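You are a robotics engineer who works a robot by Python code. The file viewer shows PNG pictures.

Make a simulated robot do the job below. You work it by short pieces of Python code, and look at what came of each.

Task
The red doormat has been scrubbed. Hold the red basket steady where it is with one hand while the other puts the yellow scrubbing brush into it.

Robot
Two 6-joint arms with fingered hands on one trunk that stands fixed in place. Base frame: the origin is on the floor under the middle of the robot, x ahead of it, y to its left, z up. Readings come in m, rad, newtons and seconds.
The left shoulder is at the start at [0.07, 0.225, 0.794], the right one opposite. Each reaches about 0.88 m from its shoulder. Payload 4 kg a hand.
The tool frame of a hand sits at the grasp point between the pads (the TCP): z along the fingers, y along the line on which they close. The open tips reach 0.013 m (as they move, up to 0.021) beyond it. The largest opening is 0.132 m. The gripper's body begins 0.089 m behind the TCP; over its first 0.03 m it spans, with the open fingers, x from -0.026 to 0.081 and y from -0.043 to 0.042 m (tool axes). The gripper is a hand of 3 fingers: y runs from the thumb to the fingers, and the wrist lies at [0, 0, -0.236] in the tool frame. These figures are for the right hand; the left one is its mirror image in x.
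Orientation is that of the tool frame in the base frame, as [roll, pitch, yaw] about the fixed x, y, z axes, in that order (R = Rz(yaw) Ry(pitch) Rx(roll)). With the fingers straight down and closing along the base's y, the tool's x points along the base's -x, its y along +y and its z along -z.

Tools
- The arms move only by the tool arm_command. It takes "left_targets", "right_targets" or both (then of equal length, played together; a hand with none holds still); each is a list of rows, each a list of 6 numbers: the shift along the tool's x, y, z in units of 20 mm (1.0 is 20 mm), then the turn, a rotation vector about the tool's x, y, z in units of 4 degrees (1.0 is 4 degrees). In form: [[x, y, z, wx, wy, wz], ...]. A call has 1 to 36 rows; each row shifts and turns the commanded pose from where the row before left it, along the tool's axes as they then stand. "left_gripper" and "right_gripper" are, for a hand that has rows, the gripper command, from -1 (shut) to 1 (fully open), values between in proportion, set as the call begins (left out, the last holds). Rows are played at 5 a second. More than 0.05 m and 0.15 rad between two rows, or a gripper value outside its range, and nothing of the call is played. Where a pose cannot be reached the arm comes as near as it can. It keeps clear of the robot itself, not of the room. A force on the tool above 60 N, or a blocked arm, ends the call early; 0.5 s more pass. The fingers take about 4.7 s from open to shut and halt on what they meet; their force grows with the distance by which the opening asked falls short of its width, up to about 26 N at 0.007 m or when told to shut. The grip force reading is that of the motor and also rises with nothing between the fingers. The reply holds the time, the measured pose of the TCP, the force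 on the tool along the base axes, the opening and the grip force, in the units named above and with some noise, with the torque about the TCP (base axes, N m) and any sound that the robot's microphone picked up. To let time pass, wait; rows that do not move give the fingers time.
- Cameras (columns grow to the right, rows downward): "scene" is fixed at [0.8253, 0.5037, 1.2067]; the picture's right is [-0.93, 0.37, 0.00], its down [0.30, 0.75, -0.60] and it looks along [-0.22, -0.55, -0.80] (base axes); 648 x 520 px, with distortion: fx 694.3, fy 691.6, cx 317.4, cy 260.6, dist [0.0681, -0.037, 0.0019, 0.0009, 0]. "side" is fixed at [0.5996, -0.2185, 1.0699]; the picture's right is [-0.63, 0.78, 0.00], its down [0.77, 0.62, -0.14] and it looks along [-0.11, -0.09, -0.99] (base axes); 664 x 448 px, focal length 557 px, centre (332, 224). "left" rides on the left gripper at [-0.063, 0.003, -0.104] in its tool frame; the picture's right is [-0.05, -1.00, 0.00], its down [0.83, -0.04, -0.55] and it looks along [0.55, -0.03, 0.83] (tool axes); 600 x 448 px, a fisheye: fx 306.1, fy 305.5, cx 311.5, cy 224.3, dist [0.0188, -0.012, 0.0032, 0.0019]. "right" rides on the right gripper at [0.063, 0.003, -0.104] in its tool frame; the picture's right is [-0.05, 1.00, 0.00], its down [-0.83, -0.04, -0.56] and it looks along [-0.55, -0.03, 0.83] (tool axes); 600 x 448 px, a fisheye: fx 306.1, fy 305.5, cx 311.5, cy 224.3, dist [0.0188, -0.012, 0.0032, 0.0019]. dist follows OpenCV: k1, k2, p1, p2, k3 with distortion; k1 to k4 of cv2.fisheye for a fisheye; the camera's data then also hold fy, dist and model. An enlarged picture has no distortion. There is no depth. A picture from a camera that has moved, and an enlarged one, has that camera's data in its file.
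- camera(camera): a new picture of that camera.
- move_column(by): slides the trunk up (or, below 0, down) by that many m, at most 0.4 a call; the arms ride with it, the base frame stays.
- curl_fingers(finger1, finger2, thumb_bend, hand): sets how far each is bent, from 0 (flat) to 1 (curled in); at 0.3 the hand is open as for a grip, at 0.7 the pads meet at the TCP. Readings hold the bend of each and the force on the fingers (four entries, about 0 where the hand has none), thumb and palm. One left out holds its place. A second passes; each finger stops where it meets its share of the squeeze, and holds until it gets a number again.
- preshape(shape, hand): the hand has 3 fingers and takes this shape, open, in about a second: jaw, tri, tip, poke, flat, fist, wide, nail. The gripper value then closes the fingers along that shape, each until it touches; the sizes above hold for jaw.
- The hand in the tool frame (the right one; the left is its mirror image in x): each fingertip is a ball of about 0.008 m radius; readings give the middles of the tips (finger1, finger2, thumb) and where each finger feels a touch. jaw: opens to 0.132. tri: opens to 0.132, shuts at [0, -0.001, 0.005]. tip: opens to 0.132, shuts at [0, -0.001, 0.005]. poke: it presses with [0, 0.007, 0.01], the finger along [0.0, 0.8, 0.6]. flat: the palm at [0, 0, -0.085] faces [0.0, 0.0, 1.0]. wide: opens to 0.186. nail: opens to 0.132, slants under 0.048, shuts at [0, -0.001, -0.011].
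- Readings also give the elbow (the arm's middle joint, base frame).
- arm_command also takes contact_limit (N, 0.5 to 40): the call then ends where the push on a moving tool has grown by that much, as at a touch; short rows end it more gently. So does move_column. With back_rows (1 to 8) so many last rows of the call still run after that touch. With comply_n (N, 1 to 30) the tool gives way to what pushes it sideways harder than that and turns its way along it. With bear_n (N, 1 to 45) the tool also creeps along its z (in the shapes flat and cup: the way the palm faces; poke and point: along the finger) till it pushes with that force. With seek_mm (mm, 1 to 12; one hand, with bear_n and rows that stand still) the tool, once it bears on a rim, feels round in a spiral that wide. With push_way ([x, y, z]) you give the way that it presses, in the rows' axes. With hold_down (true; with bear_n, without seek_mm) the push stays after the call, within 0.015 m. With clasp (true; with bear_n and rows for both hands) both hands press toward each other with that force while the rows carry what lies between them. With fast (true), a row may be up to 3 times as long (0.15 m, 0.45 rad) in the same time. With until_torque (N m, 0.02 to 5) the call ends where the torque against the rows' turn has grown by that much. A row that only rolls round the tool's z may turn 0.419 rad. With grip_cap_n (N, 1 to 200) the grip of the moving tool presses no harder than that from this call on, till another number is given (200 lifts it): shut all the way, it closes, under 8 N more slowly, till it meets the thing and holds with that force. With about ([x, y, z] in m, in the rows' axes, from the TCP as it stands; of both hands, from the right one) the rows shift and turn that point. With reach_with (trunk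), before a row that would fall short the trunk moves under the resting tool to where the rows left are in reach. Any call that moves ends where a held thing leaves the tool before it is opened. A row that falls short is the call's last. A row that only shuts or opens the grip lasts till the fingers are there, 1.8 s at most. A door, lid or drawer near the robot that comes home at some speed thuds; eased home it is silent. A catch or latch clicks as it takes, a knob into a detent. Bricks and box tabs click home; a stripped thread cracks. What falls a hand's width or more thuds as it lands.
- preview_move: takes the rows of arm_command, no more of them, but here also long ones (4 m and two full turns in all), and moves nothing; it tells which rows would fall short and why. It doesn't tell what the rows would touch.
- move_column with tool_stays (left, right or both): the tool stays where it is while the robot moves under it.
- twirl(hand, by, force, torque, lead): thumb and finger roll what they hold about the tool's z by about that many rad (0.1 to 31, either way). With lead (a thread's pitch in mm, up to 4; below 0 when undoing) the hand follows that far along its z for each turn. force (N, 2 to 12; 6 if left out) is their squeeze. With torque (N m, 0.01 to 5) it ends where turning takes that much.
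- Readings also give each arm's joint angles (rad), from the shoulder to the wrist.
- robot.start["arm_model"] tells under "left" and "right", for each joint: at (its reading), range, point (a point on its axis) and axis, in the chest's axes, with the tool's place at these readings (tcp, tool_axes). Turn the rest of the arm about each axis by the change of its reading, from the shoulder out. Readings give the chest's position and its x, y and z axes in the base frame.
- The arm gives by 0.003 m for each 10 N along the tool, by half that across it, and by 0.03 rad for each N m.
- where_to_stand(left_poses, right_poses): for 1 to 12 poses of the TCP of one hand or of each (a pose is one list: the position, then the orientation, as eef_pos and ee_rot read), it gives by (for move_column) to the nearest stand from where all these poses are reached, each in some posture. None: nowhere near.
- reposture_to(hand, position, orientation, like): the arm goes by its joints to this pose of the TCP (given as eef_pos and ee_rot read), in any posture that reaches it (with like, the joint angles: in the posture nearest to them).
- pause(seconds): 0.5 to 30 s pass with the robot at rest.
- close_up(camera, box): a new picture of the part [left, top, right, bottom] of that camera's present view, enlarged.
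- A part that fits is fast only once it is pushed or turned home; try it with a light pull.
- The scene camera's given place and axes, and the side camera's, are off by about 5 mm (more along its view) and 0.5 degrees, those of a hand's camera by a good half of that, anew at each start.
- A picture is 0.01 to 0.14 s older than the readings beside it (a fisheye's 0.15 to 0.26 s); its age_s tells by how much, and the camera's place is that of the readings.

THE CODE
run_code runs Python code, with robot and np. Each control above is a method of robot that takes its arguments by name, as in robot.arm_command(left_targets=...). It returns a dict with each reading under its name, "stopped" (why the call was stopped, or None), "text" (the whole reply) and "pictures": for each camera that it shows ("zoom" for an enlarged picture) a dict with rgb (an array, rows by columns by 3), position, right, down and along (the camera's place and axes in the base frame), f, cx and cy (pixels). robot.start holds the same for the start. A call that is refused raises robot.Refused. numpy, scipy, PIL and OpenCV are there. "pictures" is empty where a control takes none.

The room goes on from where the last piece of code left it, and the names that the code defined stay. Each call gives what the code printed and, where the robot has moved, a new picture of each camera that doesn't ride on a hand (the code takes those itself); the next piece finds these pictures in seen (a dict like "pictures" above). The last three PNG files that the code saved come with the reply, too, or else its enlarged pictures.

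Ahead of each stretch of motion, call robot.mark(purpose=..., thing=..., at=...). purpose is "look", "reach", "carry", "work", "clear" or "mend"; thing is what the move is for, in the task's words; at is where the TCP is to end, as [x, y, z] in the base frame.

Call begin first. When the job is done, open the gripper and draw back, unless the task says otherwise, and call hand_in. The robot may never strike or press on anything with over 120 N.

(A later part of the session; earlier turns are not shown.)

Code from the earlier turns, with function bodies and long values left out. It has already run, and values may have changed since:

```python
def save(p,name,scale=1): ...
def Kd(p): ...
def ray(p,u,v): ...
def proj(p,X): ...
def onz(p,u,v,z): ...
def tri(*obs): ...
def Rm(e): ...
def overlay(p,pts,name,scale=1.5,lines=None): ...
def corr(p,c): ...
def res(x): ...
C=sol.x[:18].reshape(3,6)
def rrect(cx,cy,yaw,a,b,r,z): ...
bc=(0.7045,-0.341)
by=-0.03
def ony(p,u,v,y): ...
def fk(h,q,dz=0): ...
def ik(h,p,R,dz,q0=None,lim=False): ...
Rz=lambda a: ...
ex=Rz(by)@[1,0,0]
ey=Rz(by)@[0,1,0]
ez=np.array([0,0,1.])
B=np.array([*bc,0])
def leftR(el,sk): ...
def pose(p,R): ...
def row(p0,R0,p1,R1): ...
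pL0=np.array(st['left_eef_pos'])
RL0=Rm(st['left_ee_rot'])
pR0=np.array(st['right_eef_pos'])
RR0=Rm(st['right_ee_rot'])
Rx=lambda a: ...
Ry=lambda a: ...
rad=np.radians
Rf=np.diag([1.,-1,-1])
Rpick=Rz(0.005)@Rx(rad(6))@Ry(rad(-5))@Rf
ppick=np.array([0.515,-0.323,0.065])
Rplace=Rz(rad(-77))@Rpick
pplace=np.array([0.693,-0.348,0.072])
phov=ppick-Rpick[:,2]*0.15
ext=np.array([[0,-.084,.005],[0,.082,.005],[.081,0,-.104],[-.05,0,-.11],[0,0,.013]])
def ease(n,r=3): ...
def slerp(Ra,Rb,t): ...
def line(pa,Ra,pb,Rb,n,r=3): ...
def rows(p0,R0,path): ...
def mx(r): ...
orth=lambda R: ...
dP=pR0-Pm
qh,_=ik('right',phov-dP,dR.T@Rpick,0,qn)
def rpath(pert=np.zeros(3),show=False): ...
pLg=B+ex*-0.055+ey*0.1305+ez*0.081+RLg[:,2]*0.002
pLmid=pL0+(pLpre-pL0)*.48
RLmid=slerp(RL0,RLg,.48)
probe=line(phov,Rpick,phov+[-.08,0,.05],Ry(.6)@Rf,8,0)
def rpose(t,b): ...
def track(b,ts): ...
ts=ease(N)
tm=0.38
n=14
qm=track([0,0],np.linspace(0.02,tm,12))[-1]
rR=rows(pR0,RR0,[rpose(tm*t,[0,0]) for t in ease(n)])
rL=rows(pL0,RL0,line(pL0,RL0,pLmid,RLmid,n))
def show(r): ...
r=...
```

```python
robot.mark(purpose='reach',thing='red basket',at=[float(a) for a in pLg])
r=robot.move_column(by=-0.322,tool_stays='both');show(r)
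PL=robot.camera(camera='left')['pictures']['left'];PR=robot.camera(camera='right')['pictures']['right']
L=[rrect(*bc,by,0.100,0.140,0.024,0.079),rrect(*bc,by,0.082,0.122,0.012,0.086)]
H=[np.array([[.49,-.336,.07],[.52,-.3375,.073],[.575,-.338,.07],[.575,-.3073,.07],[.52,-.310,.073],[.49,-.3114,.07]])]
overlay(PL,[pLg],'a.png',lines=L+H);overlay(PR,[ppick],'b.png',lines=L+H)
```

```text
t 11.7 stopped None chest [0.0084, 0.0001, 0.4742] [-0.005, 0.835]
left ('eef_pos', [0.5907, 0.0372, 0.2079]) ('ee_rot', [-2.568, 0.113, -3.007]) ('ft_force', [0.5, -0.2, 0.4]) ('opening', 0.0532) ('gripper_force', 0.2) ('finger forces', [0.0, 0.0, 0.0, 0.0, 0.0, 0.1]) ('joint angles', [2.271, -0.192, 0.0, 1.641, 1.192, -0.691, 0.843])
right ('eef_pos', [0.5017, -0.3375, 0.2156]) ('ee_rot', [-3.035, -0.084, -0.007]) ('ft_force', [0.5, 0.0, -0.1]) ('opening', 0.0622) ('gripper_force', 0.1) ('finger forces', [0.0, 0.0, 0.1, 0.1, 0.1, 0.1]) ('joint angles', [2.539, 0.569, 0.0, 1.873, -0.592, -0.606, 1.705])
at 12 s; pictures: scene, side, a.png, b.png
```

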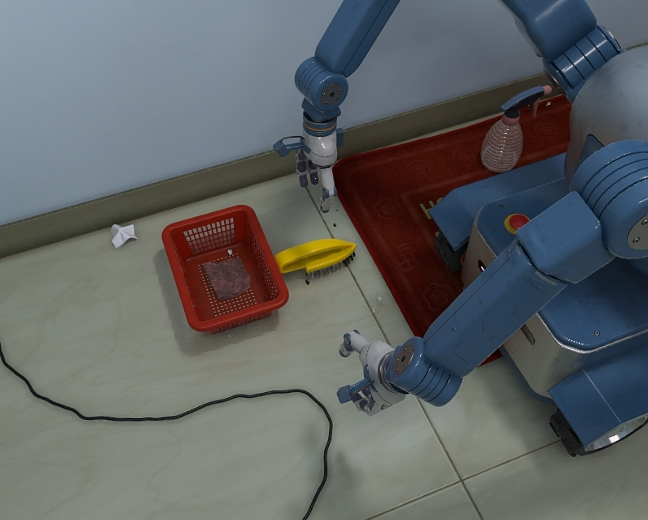

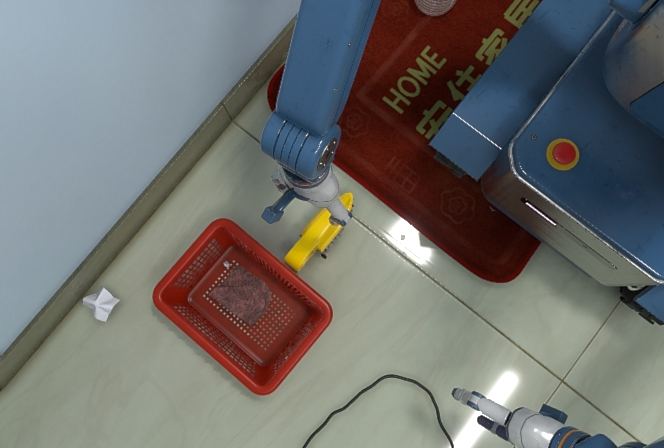

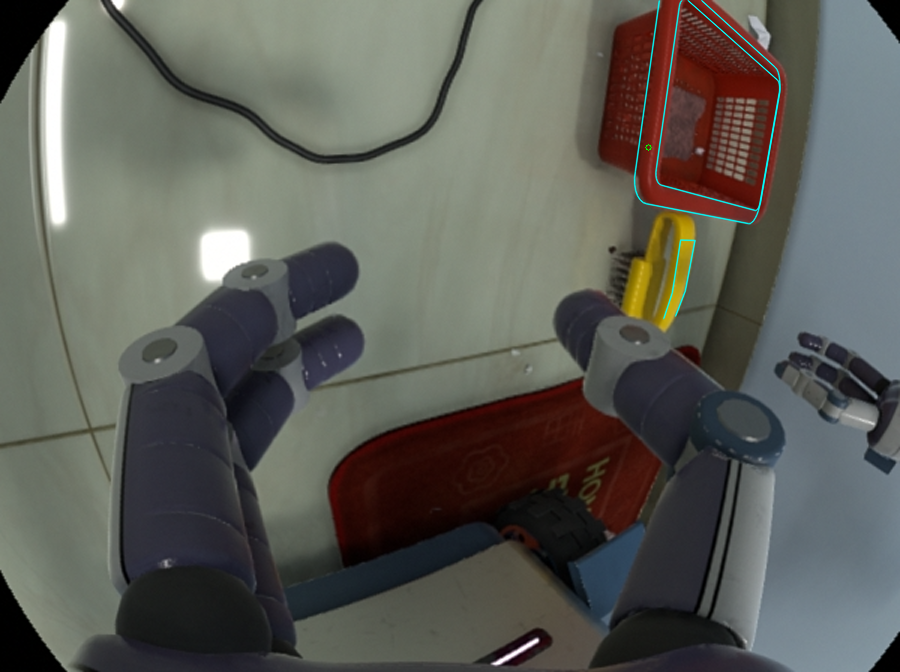

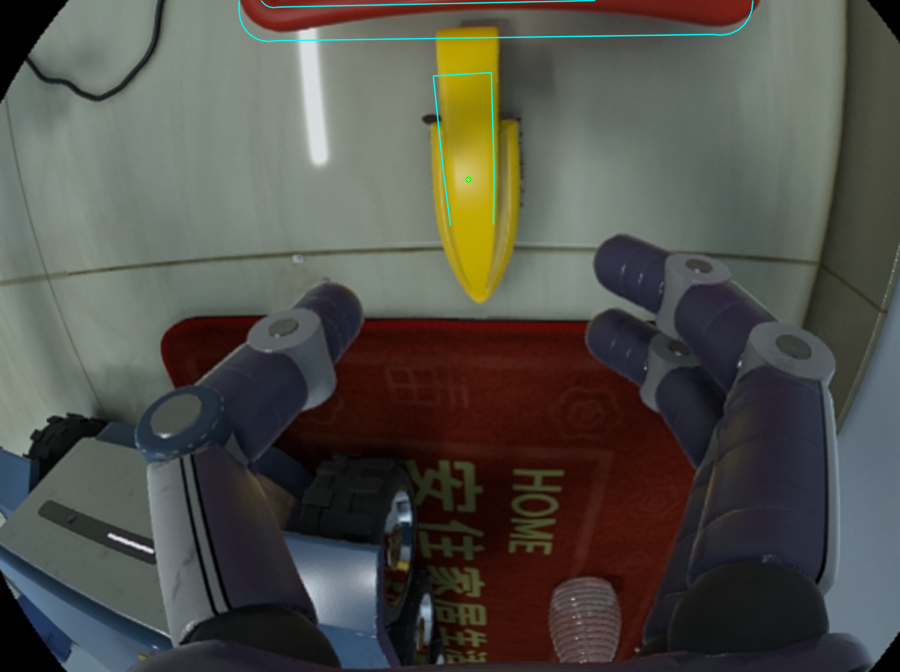

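```python
def dens(Lp,k=10): return np.concatenate([np.linspace(a,b,k) for a,b in zip(Lp[:-1],Lp[1:])])
ZL=robot.close_up(camera='left',box=[380,60,530,250])['pictures']['zoom']
ZR=robot.close_up(camera='right',box=[220,0,420,220])['pictures']['zoom']
overlay(ZL,[pLg,ppick],'a.png',lines=L+H);overlay(ZR,[ppick],'b.png',lines=L+H)
pL=np.array(r['left_eef_pos']);RL=Rm(r['left_ee_rot']);pR=np.array(r['right_eef_pos']);RR=Rm(r['right_ee_rot'])
for gx in(-.055,-.048):
  for el in(12,16,20,24):
    for sk in(16,20,24,28):
        R=leftR(el,sk);p=B+ex*gx+ey*0.131+ez*0.08+R[:,2]*0.0
        t=robot.preview_move(left_targets=rows(pL,RL,line(pL,RL,p-R[:,2]*.05,R,10)+line(p-R[:,2]*.05,R,p,R,4)))['text'].split('\n')[0]
        print(gx,el,sk,ik('left',p,R,-0.319,[1.2,-0.38,0,0.6,1.3,-0.7,0.5])[0].round(2),t[:140])
path=line(pR,RR,ppick,Rpick,6)+line(ppick,Rpick,ppick+[0,0,.12],Rpick,4)+line(ppick+[0,0,.12],Rpick,pplace+[0,0,.12],Rplace,14)+line(pplace+[0,0,.12],Rplace,pplace-[0,0,.01],Rplace,8)
print(robot.preview_move(right_targets=rows(pR,RR,path))['text'])
```

```text
-0.055 12 16 [ 1.09 -0.33  0.    0.19  1.64 -0.89  0.86] left hand would fall short: row 12, 13, 14 (row 12: the arm is stretched; short by 0.006 m and 0.0 rad; no clear posture reaches the last po
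-0.055 12 20 [ 1.08 -0.34  0.    0.19  1.71 -0.84  0.8 ] left hand would fall short: row 14 (row 14: the arm is stretched; short by 0.007 m and 0.0 rad; no clear posture reaches the last pose from 
-0.055 12 24 [ 1.06 -0.35  0.    0.19  1.78 -0.8   0.74] every row is in reach
-0.055 12 28 [ 1.15 -0.37  0.    0.39  2.01 -0.79  0.52] every row is in reach
-0.055 16 16 [ 1.11 -0.34  0.    0.19  1.56 -0.85  0.9 ] left hand would fall short: row 13, 14 (row 13: the arm would meet the robot's body; short by 0.01 m and 0.0 rad; no clear posture reaches t
-0.055 16 20 [ 1.1  -0.34  0.    0.19  1.63 -0.8   0.85] every row is in reach
-0.055 16 24 [ 1.15 -0.36  0.    0.32  1.81 -0.77  0.68] every row is in reach
-0.055 16 28 [ 1.25 -0.38  0.    0.54  2.06 -0.76  0.45] every row is in reach
-0.055 20 16 [ 1.13 -0.34  0.    0.19  1.48 -0.81  0.96] left hand would fall short: row 14 (row 14: the arm is stretched; short by 0.007 m and 0.0 rad; no clear posture reaches the last pose from 
-0.055 20 20 [ 1.12 -0.35  0.    0.19  1.55 -0.76  0.9 ] every row is in reach
-0.055 20 24 [ 1.26 -0.38  0.    0.49  1.86 -0.73  0.6 ] every row is in reach
-0.055 20 28 [ 1.32 -0.4   0.    0.63  2.08 -0.72  0.41] every row is in reach
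-0.055 24 16 [ 1.15 -0.36  0.    0.19  1.39 -0.78  1.02] every row is in reach
-0.055 24 20 [ 1.24 -0.37  0.    0.38  1.61 -0.72  0.82] every row is in reach
-0.055 24 24 [ 1.33 -0.4   0.    0.58  1.87 -0.68  0.58] every row is in reach
-0.055 24 28 [ 1.38 -0.42  0.    0.69  2.08 -0.67  0.39] left hand would fall short: row 11, 13 (row 11: joint 2 at its end (1 is at the shoulder); short by 0.009 m and 0.0 rad; no clear posture re
-0.048 12 16 [ 1.1  -0.33  0.    0.19  1.64 -0.88  0.86] left hand would fall short: row 12, 13, 14 (row 12: the arm is stretched; short by 0.014 m and 0.0 rad; no clear posture reaches the last po
-0.048 12 20 [ 1.08 -0.34  0.    0.19  1.7  -0.84  0.81] left hand would fall short: row 13, 14 (row 13: the arm would meet the robot's body; short by 0.012 m and 0.0 rad; no clear posture reaches 
-0.048 12 24 [ 1.07 -0.35  0.    0.19  1.78 -0.79  0.74] left hand would fall short: row 14 (row 14: the arm is stretched; short by 0.004 m and 0.0 rad; no clear posture reaches the last pose from 
-0.048 12 28 [ 1.05 -0.36  0.    0.19  1.87 -0.75  0.67] every row is in reach
-0.048 16 16 [ 1.12 -0.33  0.    0.19  1.56 -0.84  0.91] left hand would fall short: row 13, 14 (row 13: the arm is stretched; short by 0.016 m and 0.0 rad; no clear posture reaches the last pose f
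-0.048 16 20 [ 1.1  -0.34  0.    0.19  1.63 -0.79  0.85] left hand would fall short: row 14 (row 14: the arm is stretched; short by 0.008 m and 0.0 rad; no clear posture reaches the last pose from 
-0.048 16 24 [ 1.09 -0.36  0.    0.19  1.71 -0.75  0.78] every row is in reach
-0.048 16 28 [ 1.19 -0.38  0.    0.42  1.97 -0.73  0.53] every row is in reach
-0.048 20 16 [ 1.14 -0.34  0.    0.19  1.48 -0.8   0.96] left hand would fall short: row 13, 14 (row 13: the arm is stretched; short by 0.007 m and 0.0 rad; no clear posture reaches the last pose f
-0.048 20 20 [ 1.12 -0.35  0.    0.19  1.55 -0.75  0.91] every row is in reach
-0.048 20 24 [ 1.18 -0.37  0.    0.33  1.74 -0.71  0.72] every row is in reach
-0.048 20 28 [ 1.28 -0.39  0.    0.54  2.01 -0.7   0.48] every row is in reach
-0.048 24 16 [ 1.16 -0.35  0.    0.19  1.39 -0.77  1.03] left hand would fall short: row 14 (row 14: the arm is stretched; short by 0.007 m and 0.0 rad; no clear posture reaches the last pose from 
-0.048 24 20 [ 1.14 -0.36  0.    0.19  1.45 -0.71  0.97] every row is in reach
-0.048 24 24 [ 1.28 -0.39  0.    0.48  1.78 -0.67  0.66] every row is in reach
-0.048 24 28 [ 1.34 -0.41  0.    0.62  2.02 -0.65  0.45] left hand would fall short: row 12 (row 12: joint 2 at its end (1 is at the shoulder); short by 0.009 m and 0.0 rad; no clear posture reache
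every row is in reach
right fingertips at the last pose, as now bent (base frame): [[0.659, -0.37, 0.052], [0.654, -0.346, 0.05], [0.733, -0.34, 0.061]]
at 12 s; pictures: scene, side, a.png, b.png
```

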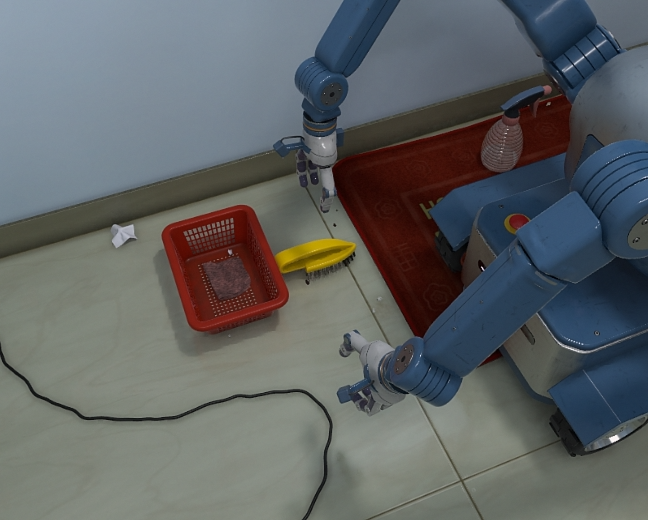

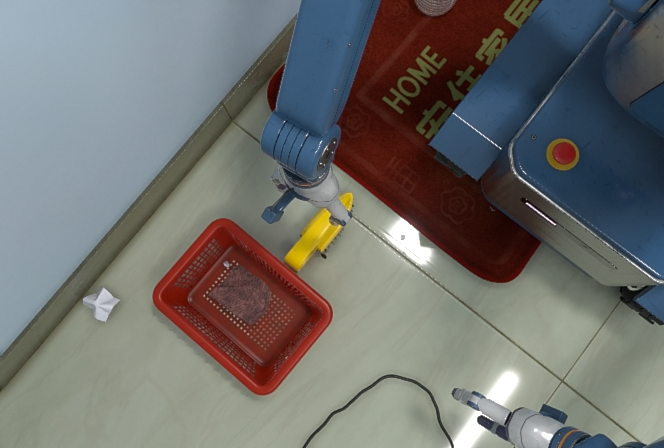

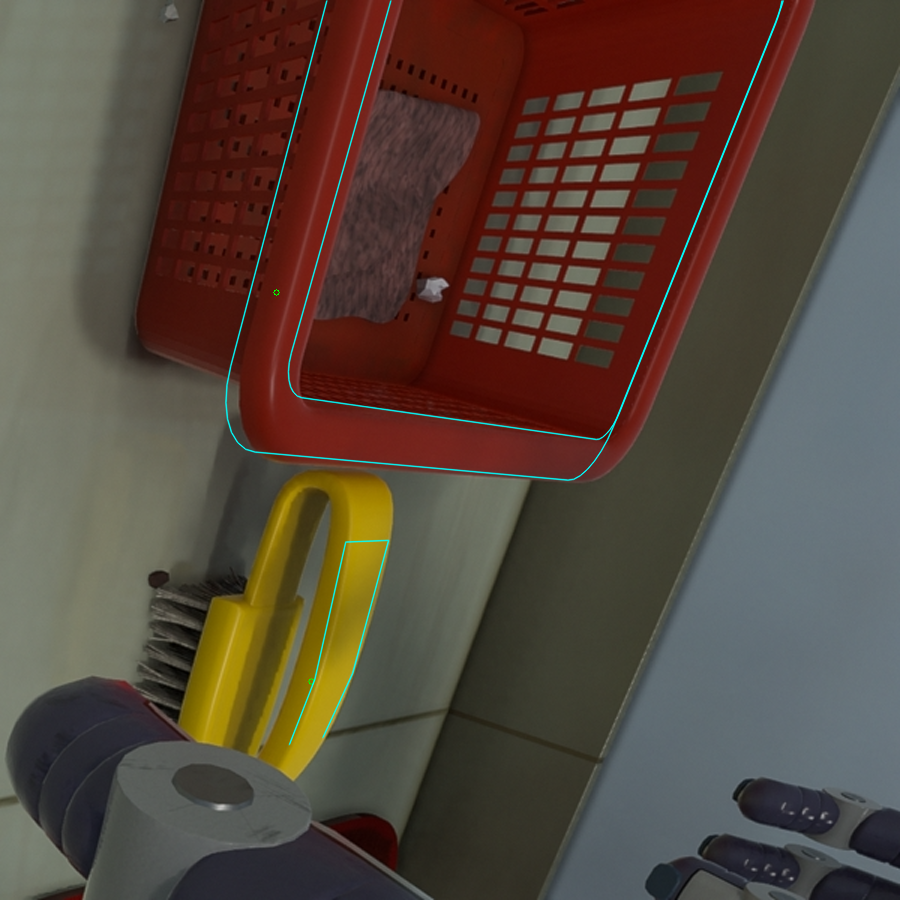

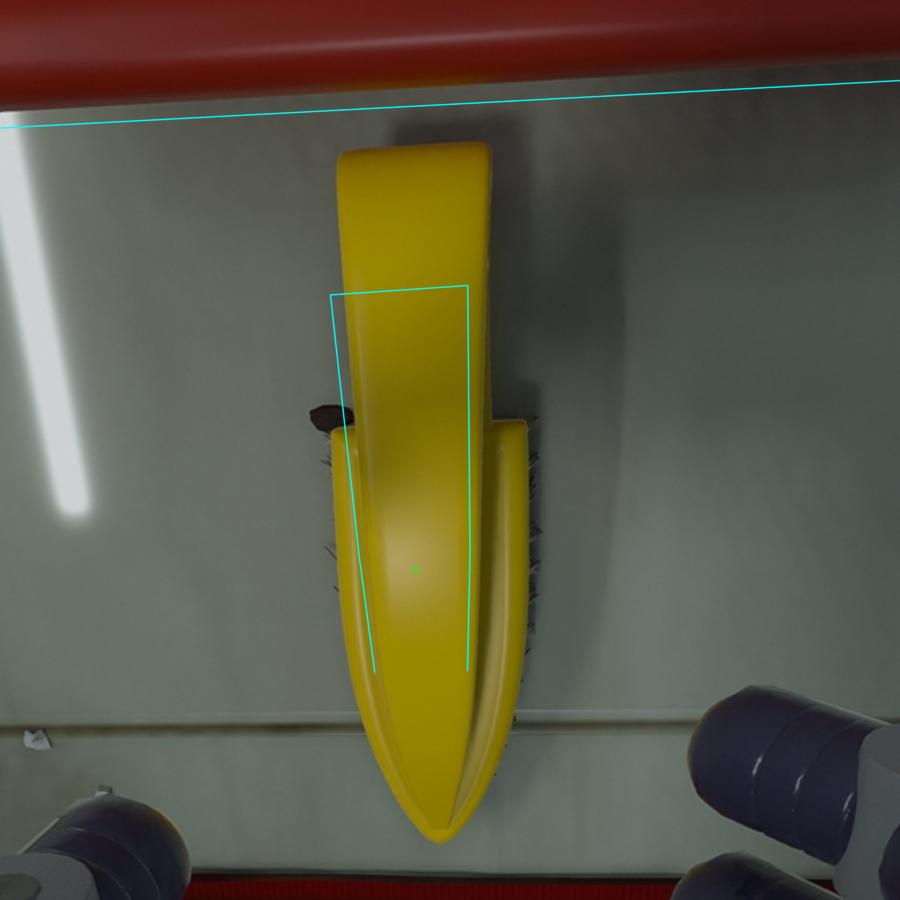

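```python
RLg=leftR(20,24);rimc=B+ex*-0.054+ey*0.130+ez*0.082
pLg=rimc-RLg[:,2]*0.003;pLpre=pLg-RLg[:,2]*0.04
Rpick=Rz(-0.005)@Rx(rad(2.5))@Ry(rad(-5))@Rf
ppick=np.array([0.515,-0.325,0.071]);pRpre=ppick-Rpick[:,2]*0.035
rL=rows(pL,RL,line(pL,RL,pLpre,RLg,13));rR=rows(pR,RR,line(pR,RR,pRpre,Rpick,13));print(mx(rL),mx(rR))
t=robot.preview_move(left_targets=rL,right_targets=rR)['text'];print(t)
if t.startswith('every'):
    robot.mark(purpose='reach',thing='red basket',at=[float(a) for a in pLg])
    r=robot.arm_command(left_targets=rL,right_targets=rR);show(r);print(pose(pLpre,RLg),pose(pRpre,Rpick))
    PL2=robot.camera(camera='left')['pictures']['left'];PR2=robot.camera(camera='right')['pictures']['right']
    Ld=[dens(l) for l in L]
    overlay(PL2,[rimc],'a.png',lines=Ld+H);overlay(PR2,[ppick],'b.png',lines=H)
```

```text
(np.float64(0.0242), np.float64(0.069)) (np.float64(0.0111), np.float64(0.006))
every row is in reach
left fingertips at the last pose, as now bent (base frame): [[0.65, -0.16, 0.061], [0.628, -0.169, 0.058], [0.638, -0.188, 0.126]]
right fingertips at the last pose, as now bent (base frame): [[0.525, -0.366, 0.098], [0.501, -0.366, 0.096], [0.513, -0.288, 0.101]]
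t 15.3 stopped None chest [0.0085, 0.0, 0.4742] [-0.005, 0.835]
left ('eef_pos', [0.6365, -0.172, 0.0947]) ('ee_rot', [-1.896, 0.147, -2.777]) ('ft_force', [-0.3, 0.4, -0.2]) ('opening', 0.0532) ('gripper_force', 0.0) ('finger forces', [0.1, 0.0, 0.1, 0.0, 0.1, 0.0]) ('joint angles', [1.55, -0.379, 0.0, 1.009, 2.138, -0.902, 0.297])
right ('eef_pos', [0.5125, -0.3269, 0.1037]) ('ee_rot', [-3.098, -0.082, -0.004]) ('ft_force', [-0.5, -0.5, 0.4]) ('opening', 0.0622) ('gripper_force', 0.0) ('finger forces', [0.1, 0.1, 0.0, 0.1, 0.0, 0.0]) ('joint angles', [2.203, 0.407, 0.0, 1.784, -0.504, -0.335, 1.702])
[0.6380491441960676, -0.17201730404322432, 0.09543539077936974, -1.891799714098522, 0.13956476518040062, -2.775344149080978] [0.51194198282065, -0.3265055978827037, 0.10583362895172418, -3.097792963112134, -0.08718319308115907, -0.008816183378953735]
at 15 s; pictures: scene, side, a.png, b.png
```

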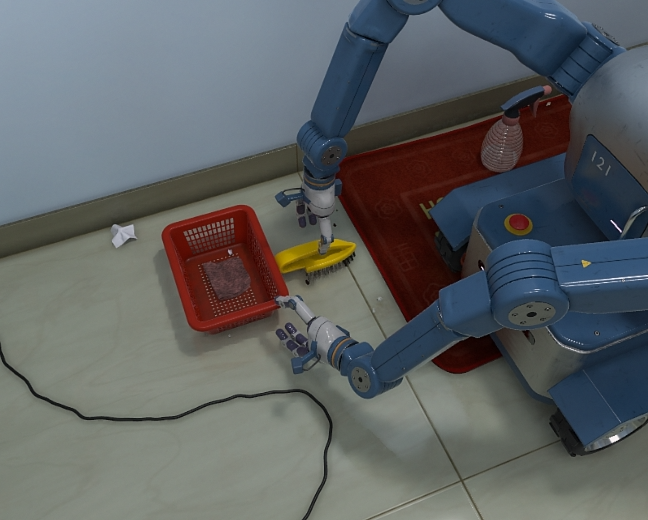

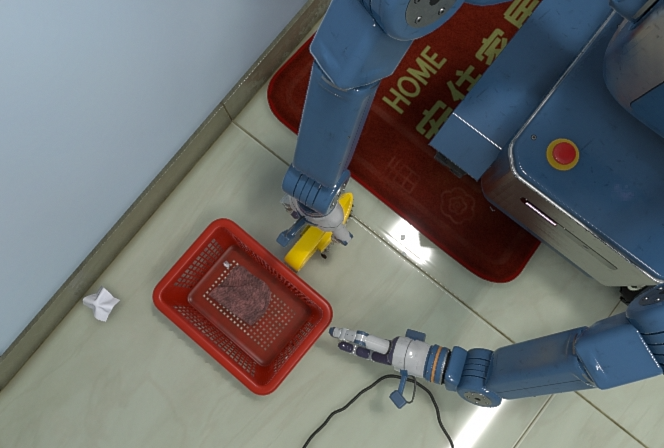

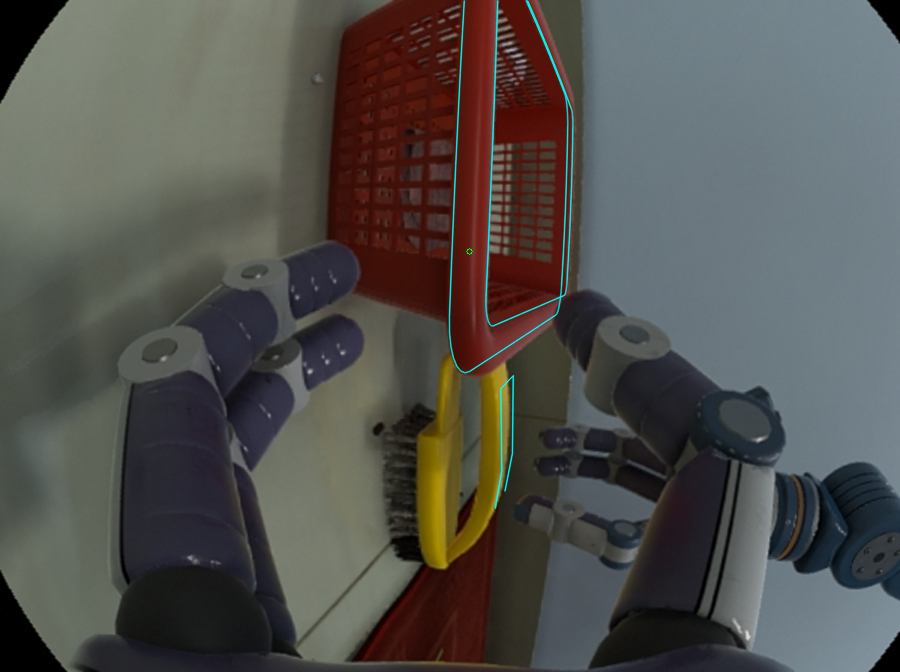

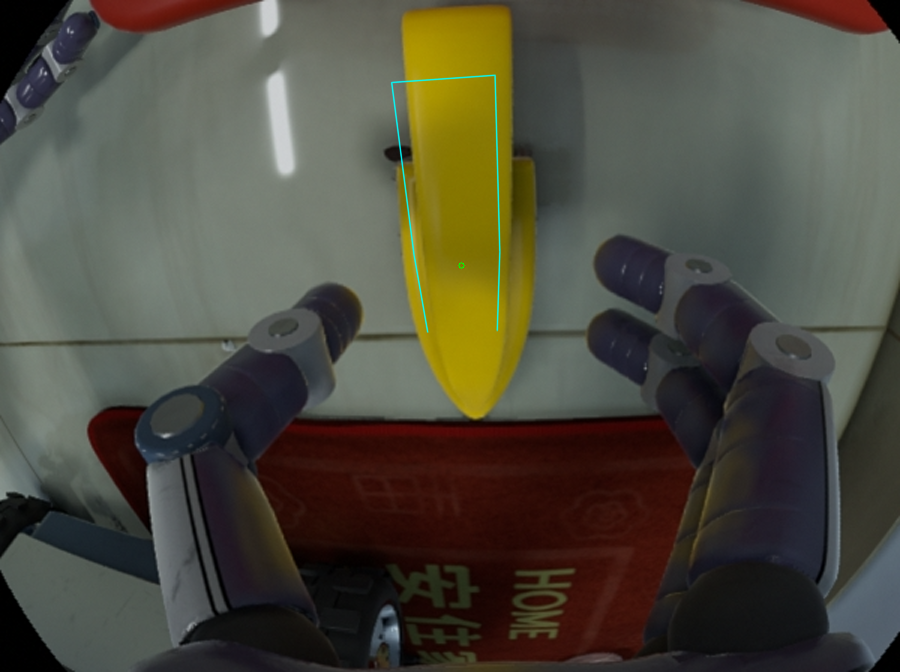

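```python
def tips(r,h): return np.array(r[h+'_eef_pos'])+np.array(r[h+'_fingertips'])@Rm(r[h+'_ee_rot']).T
ZA=robot.close_up(camera='left',box=[240,210,420,390])['pictures']['zoom']
ZB=robot.close_up(camera='left',box=[200,80,420,270])['pictures']['zoom']
ZC=corr(robot.close_up(camera='side',box=[270,280,410,390])['pictures']['zoom'],C[0])
print(tips(r,'right'),tips(r,'left'))
G=[np.array([[.50,-.3115,z],[.53,-.3115,z]]) for z in(0.05,0.06,0.07)]
overlay(ZA,np.vstack([tips(r,'right'),[[0.5451,-0.29,0.001]]]),'a.png',lines=G)
overlay(ZB,np.vstack([tips(r,'left'),rimc]),'b.png',lines=L)
overlay(ZC,np.vstack([tips(r,'left'),rimc]),'c.png',lines=L)
```

```text
[[ 0.5245 -0.366   0.0975]
 [ 0.5007 -0.3652  0.0955]
 [ 0.5131 -0.287   0.1016]] [[ 0.6495 -0.1608  0.0615]
 [ 0.6285 -0.1691  0.059 ]
 [ 0.6378 -0.1873  0.127 ]]
at 15 s; pictures: a.png, b.png, c.png
```

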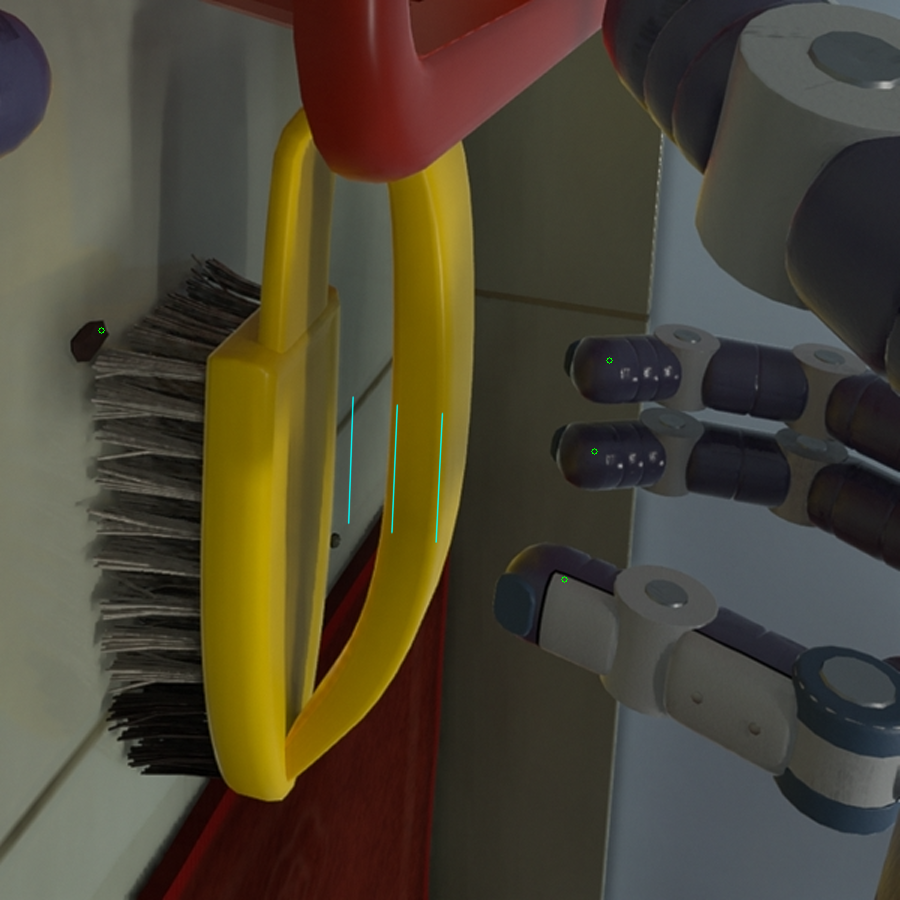

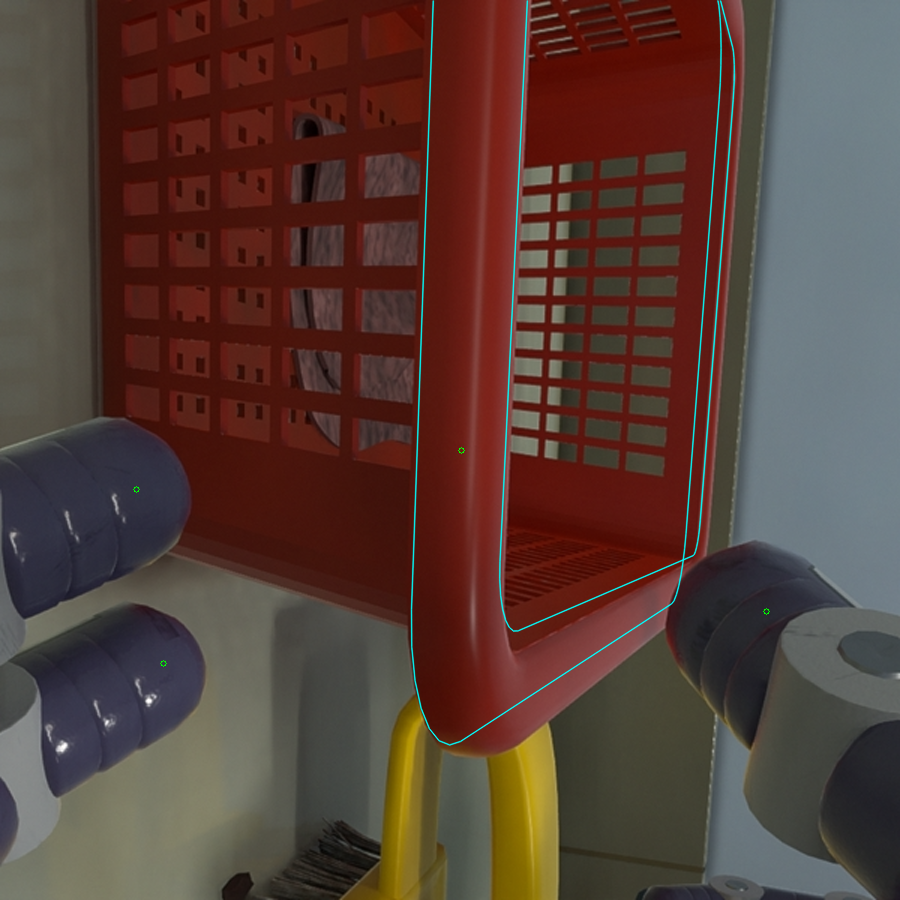

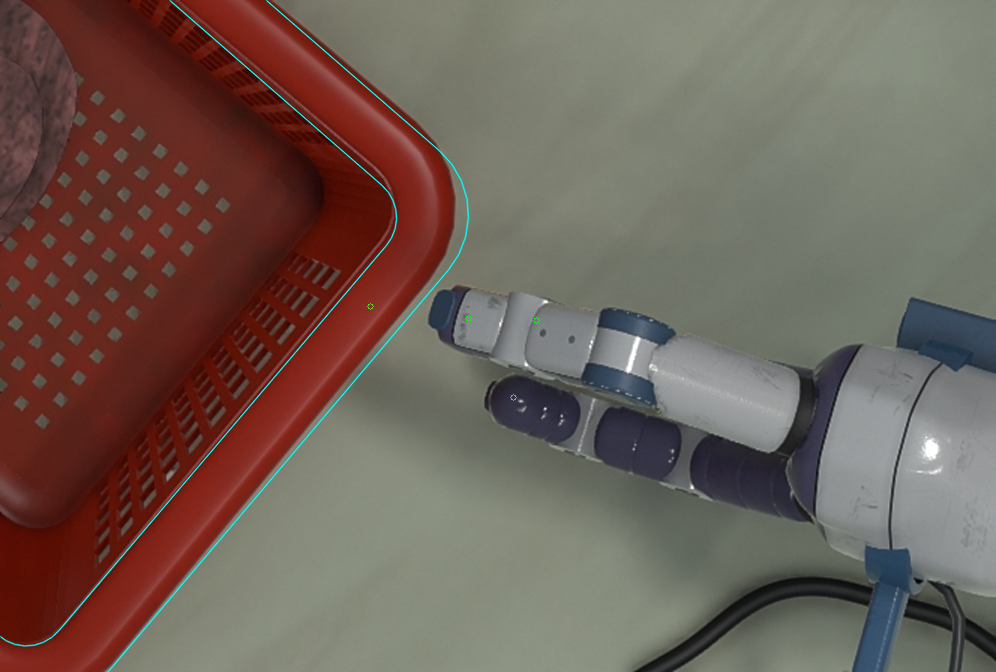

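```python
def cur(r,h): return np.array(r[h+'_eef_pos']),Rm(r[h+'_ee_rot'])
pL,RL=cur(r,'left');pR,RR=cur(r,'right')
rimc=B+ex*-0.053+ey*0.130+ez*0.0818;pLg=rimc-RLg[:,2]*0.003
ppick=np.array([0.515,-0.325,0.0695])
rL=rows(pL,RL,line(pL,RL,pLg,RLg,7,2));rR=rows(pR,RR,line(pR,RR,ppick,Rpick,7,2))
t=robot.preview_move(left_targets=rL,right_targets=rR)['text'];print(t)
if t.startswith('every'):
    robot.mark(purpose='reach',thing='red basket',at=[float(a) for a in pLg])
    r=robot.arm_command(left_targets=rL,right_targets=rR,left_gripper=-0.5,right_gripper=-0.3);show(r);print(pLg,ppick)
    if r['stopped'] is None and np.linalg.norm(cur(r,'left')[0]-pLg)<0.003:
        r=robot.arm_command(left_targets=[[0]*6]*2,left_gripper=-1,grip_cap_n=7);show(r);print(r['text'])
    print(tips(r,'left'),tips(r,'right'))
    PL3=robot.camera(camera='left')['pictures']['left']
    overlay(PL3,[rimc],'a.png',lines=Ld)
    overlay(corr(robot.close_up(camera='scene',box=[150,180,380,380])['pictures']['zoom'],C[1]),None,'b.png',lines=L)
```

```text
every row is in reach
left fingertips at the last pose, as now bent (base frame): [[0.668, -0.195, 0.049], [0.646, -0.204, 0.046], [0.656, -0.222, 0.114]]
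right fingertips at the last pose, as now bent (base frame): [[0.528, -0.365, 0.064], [0.504, -0.364, 0.062], [0.516, -0.286, 0.067]]
t 17.1 stopped None chest [0.0085, 0.0, 0.4743] [-0.005, 0.835]
left ('eef_pos', [0.6558, -0.2074, 0.0805]) ('ee_rot', [-1.886, 0.132, -2.778]) ('ft_force', [-0.1, -0.3, 0.9]) ('opening', 0.0318) ('gripper_force', 0.0) ('finger forces', [0.0, 0.0, 0.0, 0.0, 0.1, 0.0]) ('joint angles', [1.379, -0.393, 0.0, 0.686, 2.004, -0.785, 0.464])
right ('eef_pos', [0.5139, -0.3263, 0.0698]) ('ee_rot', [-3.097, -0.087, -0.013]) ('ft_force', [-0.8, -0.2, 0.6]) ('opening', 0.0459) ('gripper_force', 0.0) ('finger forces', [0.1, 0.0, 0.0, 0.1, 0.0, 0.0]) ('joint angles', [2.1, 0.377, 0.0, 1.731, -0.424, -0.272, 1.648])
[ 0.6543 -0.2069  0.0827] [ 0.515  -0.325   0.0695]
t 18.9 stopped None chest [0.0085, 0.0, 0.4743] [-0.005, 0.835]
left ('eef_pos', [0.6559, -0.2073, 0.081]) ('ee_rot', [-1.886, 0.132, -2.778]) ('ft_force', [-0.6, 0.0, -0.3]) ('opening', 0.0079) ('gripper_force', 6.6) ('finger forces', [3.3, 3.6, 0.0, 0.0, 5.3, 0.2]) ('joint angles', [1.379, -0.393, 0.0, 0.688, 2.004, -0.785, 0.464])
right ('eef_pos', [0.5138, -0.3262, 0.0701]) ('ee_rot', [-3.097, -0.088, -0.011]) ('ft_force', [0.4, -0.2, 0.3]) ('opening', 0.0459) ('gripper_force', 0.2) ('finger forces', [0.0, 0.1, 0.0, 0.1, 0.0, 0.1]) ('joint angles', [2.1, 0.377, 0.0, 1.731, -0.424, -0.272, 1.648])
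time: 18.9
left_eef_pos: [0.6559, -0.2073, 0.081]
left_ee_rot: [-1.886, 0.132, -2.778]
left_ft_force: [-0.6, 0.0, -0.3]
left_mean force: [-0.04, 0.09, 0.19]
left_ft_torque: [0.0, 0.02, -0.07]
left_opening: 0.0079
left_gripper_force: 6.6
left_shape: jaw
left_bend: [0.7, 0.71, 0.65]
left_finger forces: [3.3, 3.6, 0.0, 0.0, 5.3, 0.2]
left_fingertips: [[-0.0119, 0.008, 0.0054], [0.0121, 0.0071, 0.0038], [0.0003, -0.0166, 0.0045]]
left_touch: [[-0.0117, 0.002, 0.0025], [0.0156, 0.0045, 0.0131], [0.0003, -0.01, 0.0066]]
left_joint angles: [1.379, -0.393, 0.0, 0.688, 2.004, -0.785, 0.464]
left_elbow: [0.3558, 0.1009, 0.3864]
right_eef_pos: [0.5138, -0.3262, 0.0701]
right_ee_rot: [-3.097, -0.088, -0.011]
right_ft_force: [0.4, -0.2, 0.3]
right_mean force: [0.05, 0.1, 0.02]
right_ft_torque: [0.02, 0.02, 0.01]
right_opening: 0.0459
right_gripper_force: 0.2
right_shape: jaw
right_bend: [0.56, 0.56, 0.56]
right_finger forces: [0.0, 0.1, 0.0, 0.1, 0.0, 0.1]
right_fingertips: [[0.0123, 0.0308, 0.0052], [-0.0125, 0.0305, 0.0059], [-0.0003, -0.0318, 0.0036]]
right_joint angles: [2.1, 0.377, 0.0, 1.731, -0.424, -0.272, 1.648]
right_elbow: [0.3435, -0.3458, 0.6007]
left joints allow a turn about the tool's z of: [3.491, -2.443]
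trunk travel left (down, up): [-0.005, 0.835]
chest position: [0.0085, 0.0, 0.4743]
chest axes: [[0.9998, -0.0001, -0.0191], [0.0001, 1.0, 0.0], [0.0191, 0.0, 0.9998]]
[[ 0.669  -0.2052  0.0734]
 [ 0.6462 -0.2125  0.0715]
 [ 0.6572 -0.2169  0.0952]] [[ 0.5263 -0.3569  0.0646]
 [ 0.5017 -0.3563  0.0618]
 [ 0.514  -0.2943  0.0679]]
at 19 s; pictures: scene, side, a.png, b.png
```

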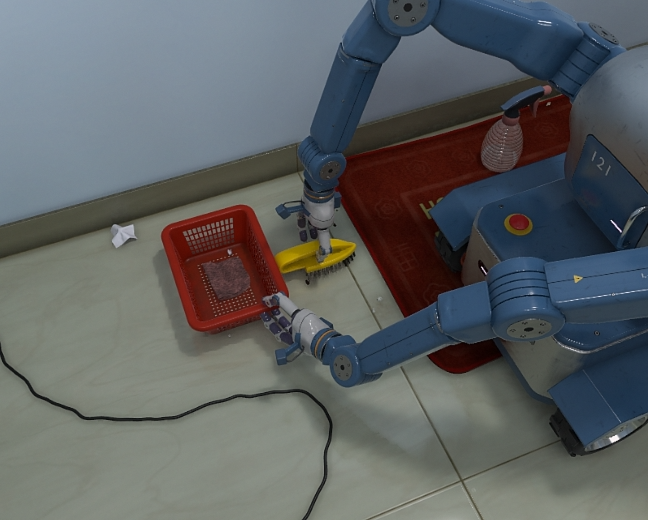

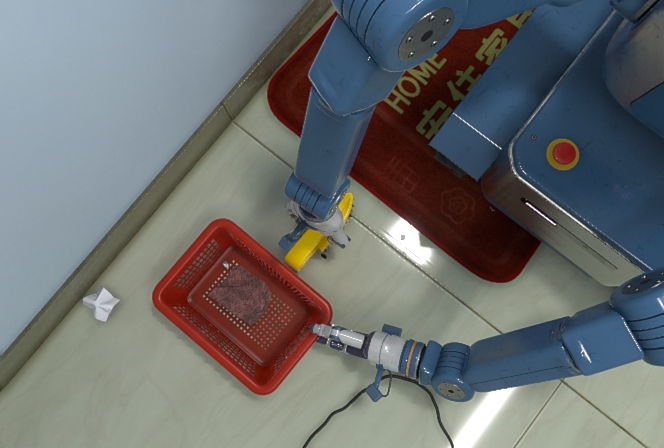

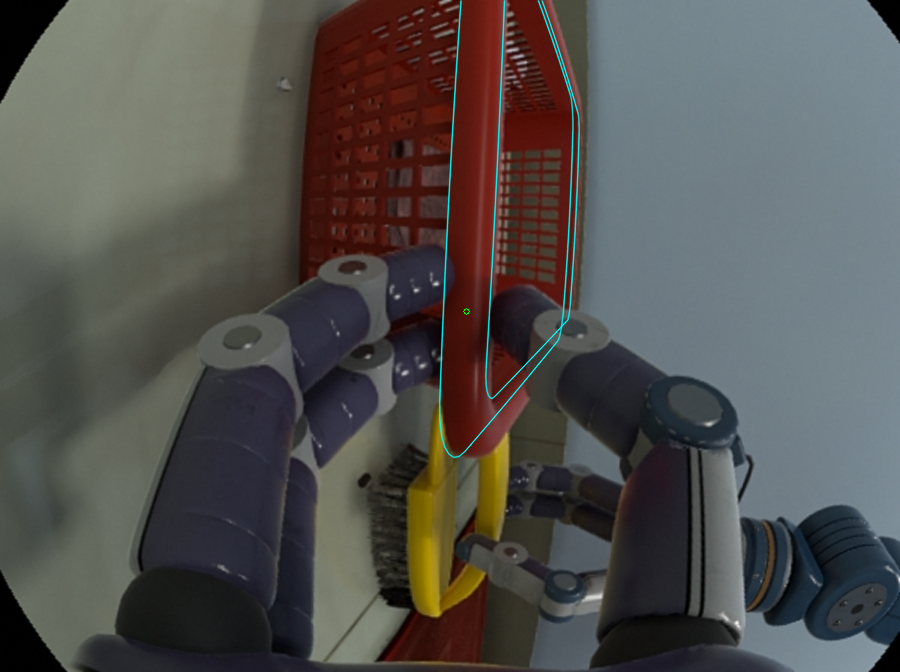

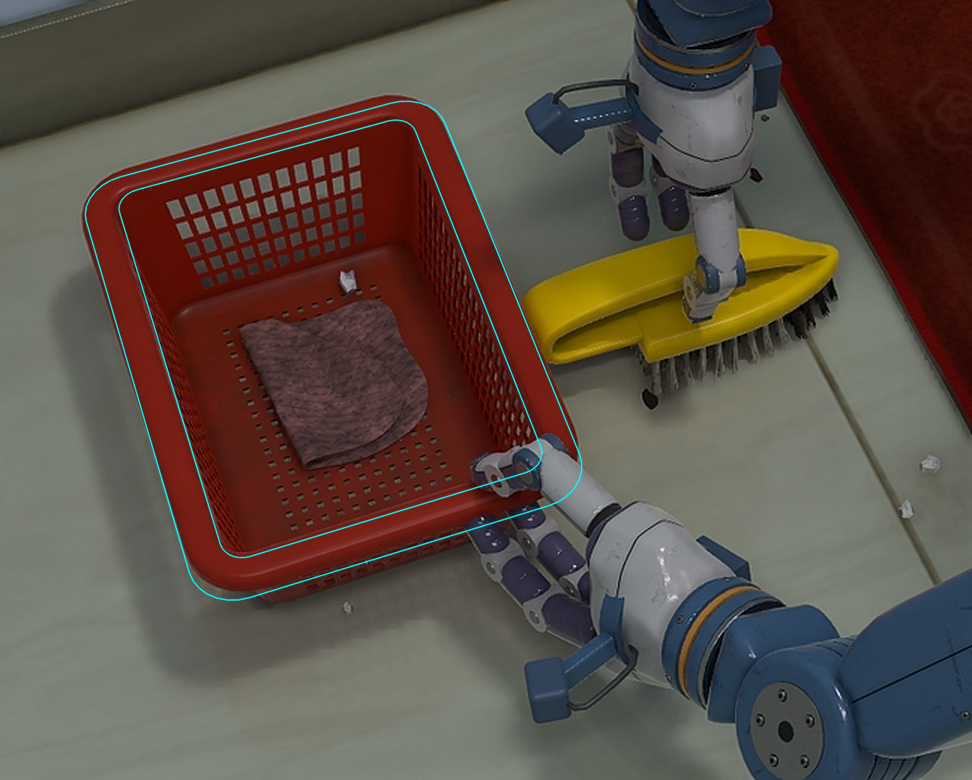

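```python
robot.mark(purpose='reach',thing='yellow scrubbing brush',at=[float(a) for a in ppick])
r=robot.arm_command(right_targets=[[0]*6]*2,right_gripper=-1,grip_cap_n=12);show(r);print(r.get('right_touch'),tips(r,'right'),r.get('right_mean force'))
pR,RR=cur(r,'right')
Pm,Rmod,_=fk('right',r['right_joint angles'],-0.3184);dR=RR@orth(Rmod).T;dP=pR-Pm;print(dP)
for x in(0.685,0.69,0.695):
  for yaw in(-72,-77):
    for ro in(0,2,4):
        Rp=Rz(rad(yaw))@Rx(rad(ro))@RR;pp=np.array([x,-0.35,0.072])
        q,e=ik('right',pp-dP,dR.T@Rp,-0.3184,[1.6,.2,0,.6,0,-.9,2.7])
        path=line(pR,RR,pR+[0,0,.12],RR,4)+line(pR+[0,0,.12],RR,pp+[0,0,.12],Rp,14)+line(pp+[0,0,.12],Rp,pp,Rp,8)
        print(x,yaw,ro,q.round(2),round(e,4),robot.preview_move(right_targets=rows(pR,RR,path))['text'].split('\n')[0][:120])
save(robot.close_up(camera='left',box=[240,260,420,440])['pictures']['zoom'],'a.png',1.5)
```

```text
t 20.6 stopped None chest [0.0085, 0.0, 0.4742] [-0.005, 0.835]
left ('eef_pos', [0.6559, -0.2072, 0.081]) ('ee_rot', [-1.886, 0.132, -2.78]) ('ft_force', [-0.4, 0.2, 0.1]) ('opening', 0.0078) ('gripper_force', 7.2) ('finger forces', [3.5, 3.0, 0.0, 0.1, 5.1, 0.0]) ('joint angles', [1.381, -0.393, 0.0, 0.688, 2.002, -0.785, 0.466])
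right ('eef_pos', [0.5138, -0.3262, 0.0699]) ('ee_rot', [-3.097, -0.087, -0.011]) ('ft_force', [-1.1, -0.2, -1.1]) ('opening', 0.0231) ('gripper_force', 11.8) ('finger forces', [5.5, 4.9, 0.1, 0.0, 10.3, 0.0]) ('joint angles', [2.1, 0.377, 0.0, 1.731, -0.424, -0.272, 1.649])
[[0.0128, 0.0137, 0.0054], [-0.0116, 0.0128, 0.0048], [-0.0006, -0.0139, 0.0034]] [[ 0.5257 -0.346   0.0647]
 [ 0.5025 -0.3443  0.0632]
 [ 0.5144 -0.3057  0.0673]] [-0.2, -0.22, 0.09]
[ 0.0069  0.0001 -0.011 ]
0.685 -72 0 [ 1.66  0.18  0.    0.68 -0.09 -0.87  2.71] 0.0 every row is in reach
0.685 -72 2 [ 1.69  0.19  0.    0.76 -0.08 -0.8   2.7 ] 0.0 every row is in reach
0.685 -72 4 [ 1.72  0.2   0.    0.83 -0.07 -0.73  2.69] 0.0 every row is in reach
0.685 -77 0 [ 1.65  0.18  0.    0.67 -0.1  -0.89  2.8 ] 0.0 every row is in reach
0.685 -77 2 [ 1.69  0.19  0.    0.75 -0.09 -0.81  2.8 ] 0.0 every row is in reach
0.685 -77 4 [ 1.72  0.2   0.    0.83 -0.09 -0.73  2.79] 0.0 every row is in reach
0.69 -72 0 [ 1.62  0.18  0.    0.62 -0.08 -0.91  2.7 ] 0.0 every row is in reach
0.69 -72 2 [ 1.67  0.19  0.    0.71 -0.07 -0.83  2.7 ] 0.0 every row is in reach
0.69 -72 4 [ 1.7   0.2   0.    0.78 -0.06 -0.75  2.68] 0.0 every row is in reach
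0.69 -77 0 [ 1.62  0.18  0.    0.6  -0.09 -0.92  2.8 ] 0.0 every row is in reach
0.69 -77 2 [ 1.66  0.19  0.    0.7  -0.08 -0.84  2.79] 0.0 every row is in reach
0.69 -77 4 [ 1.7   0.19  0.    0.78 -0.08 -0.76  2.79] 0.0 every row is in reach
0.695 -72 0 [ 1.59  0.18  0.    0.54 -0.07 -0.95  2.7 ] 0.0 every row is in reach
0.695 -72 2 [ 1.64  0.19  0.    0.65 -0.06 -0.86  2.69] 0.0 every row is in reach
0.695 -72 4 [ 1.68  0.2   0.    0.73 -0.05 -0.78  2.68] 0.0 every row is in reach
0.695 -77 0 [ 1.58  0.18  0.    0.52 -0.08 -0.97  2.79] 0.0 every row is in reach
0.695 -77 2 [ 1.63  0.18  0.    0.63 -0.07 -0.87  2.79] 0.0 every row is in reach
0.695 -77 4 [ 1.67  0.19  0.    0.72 -0.07 -0.79  2.78] 0.0 every row is in reach
at 21 s; pictures: scene, side, a.png
```

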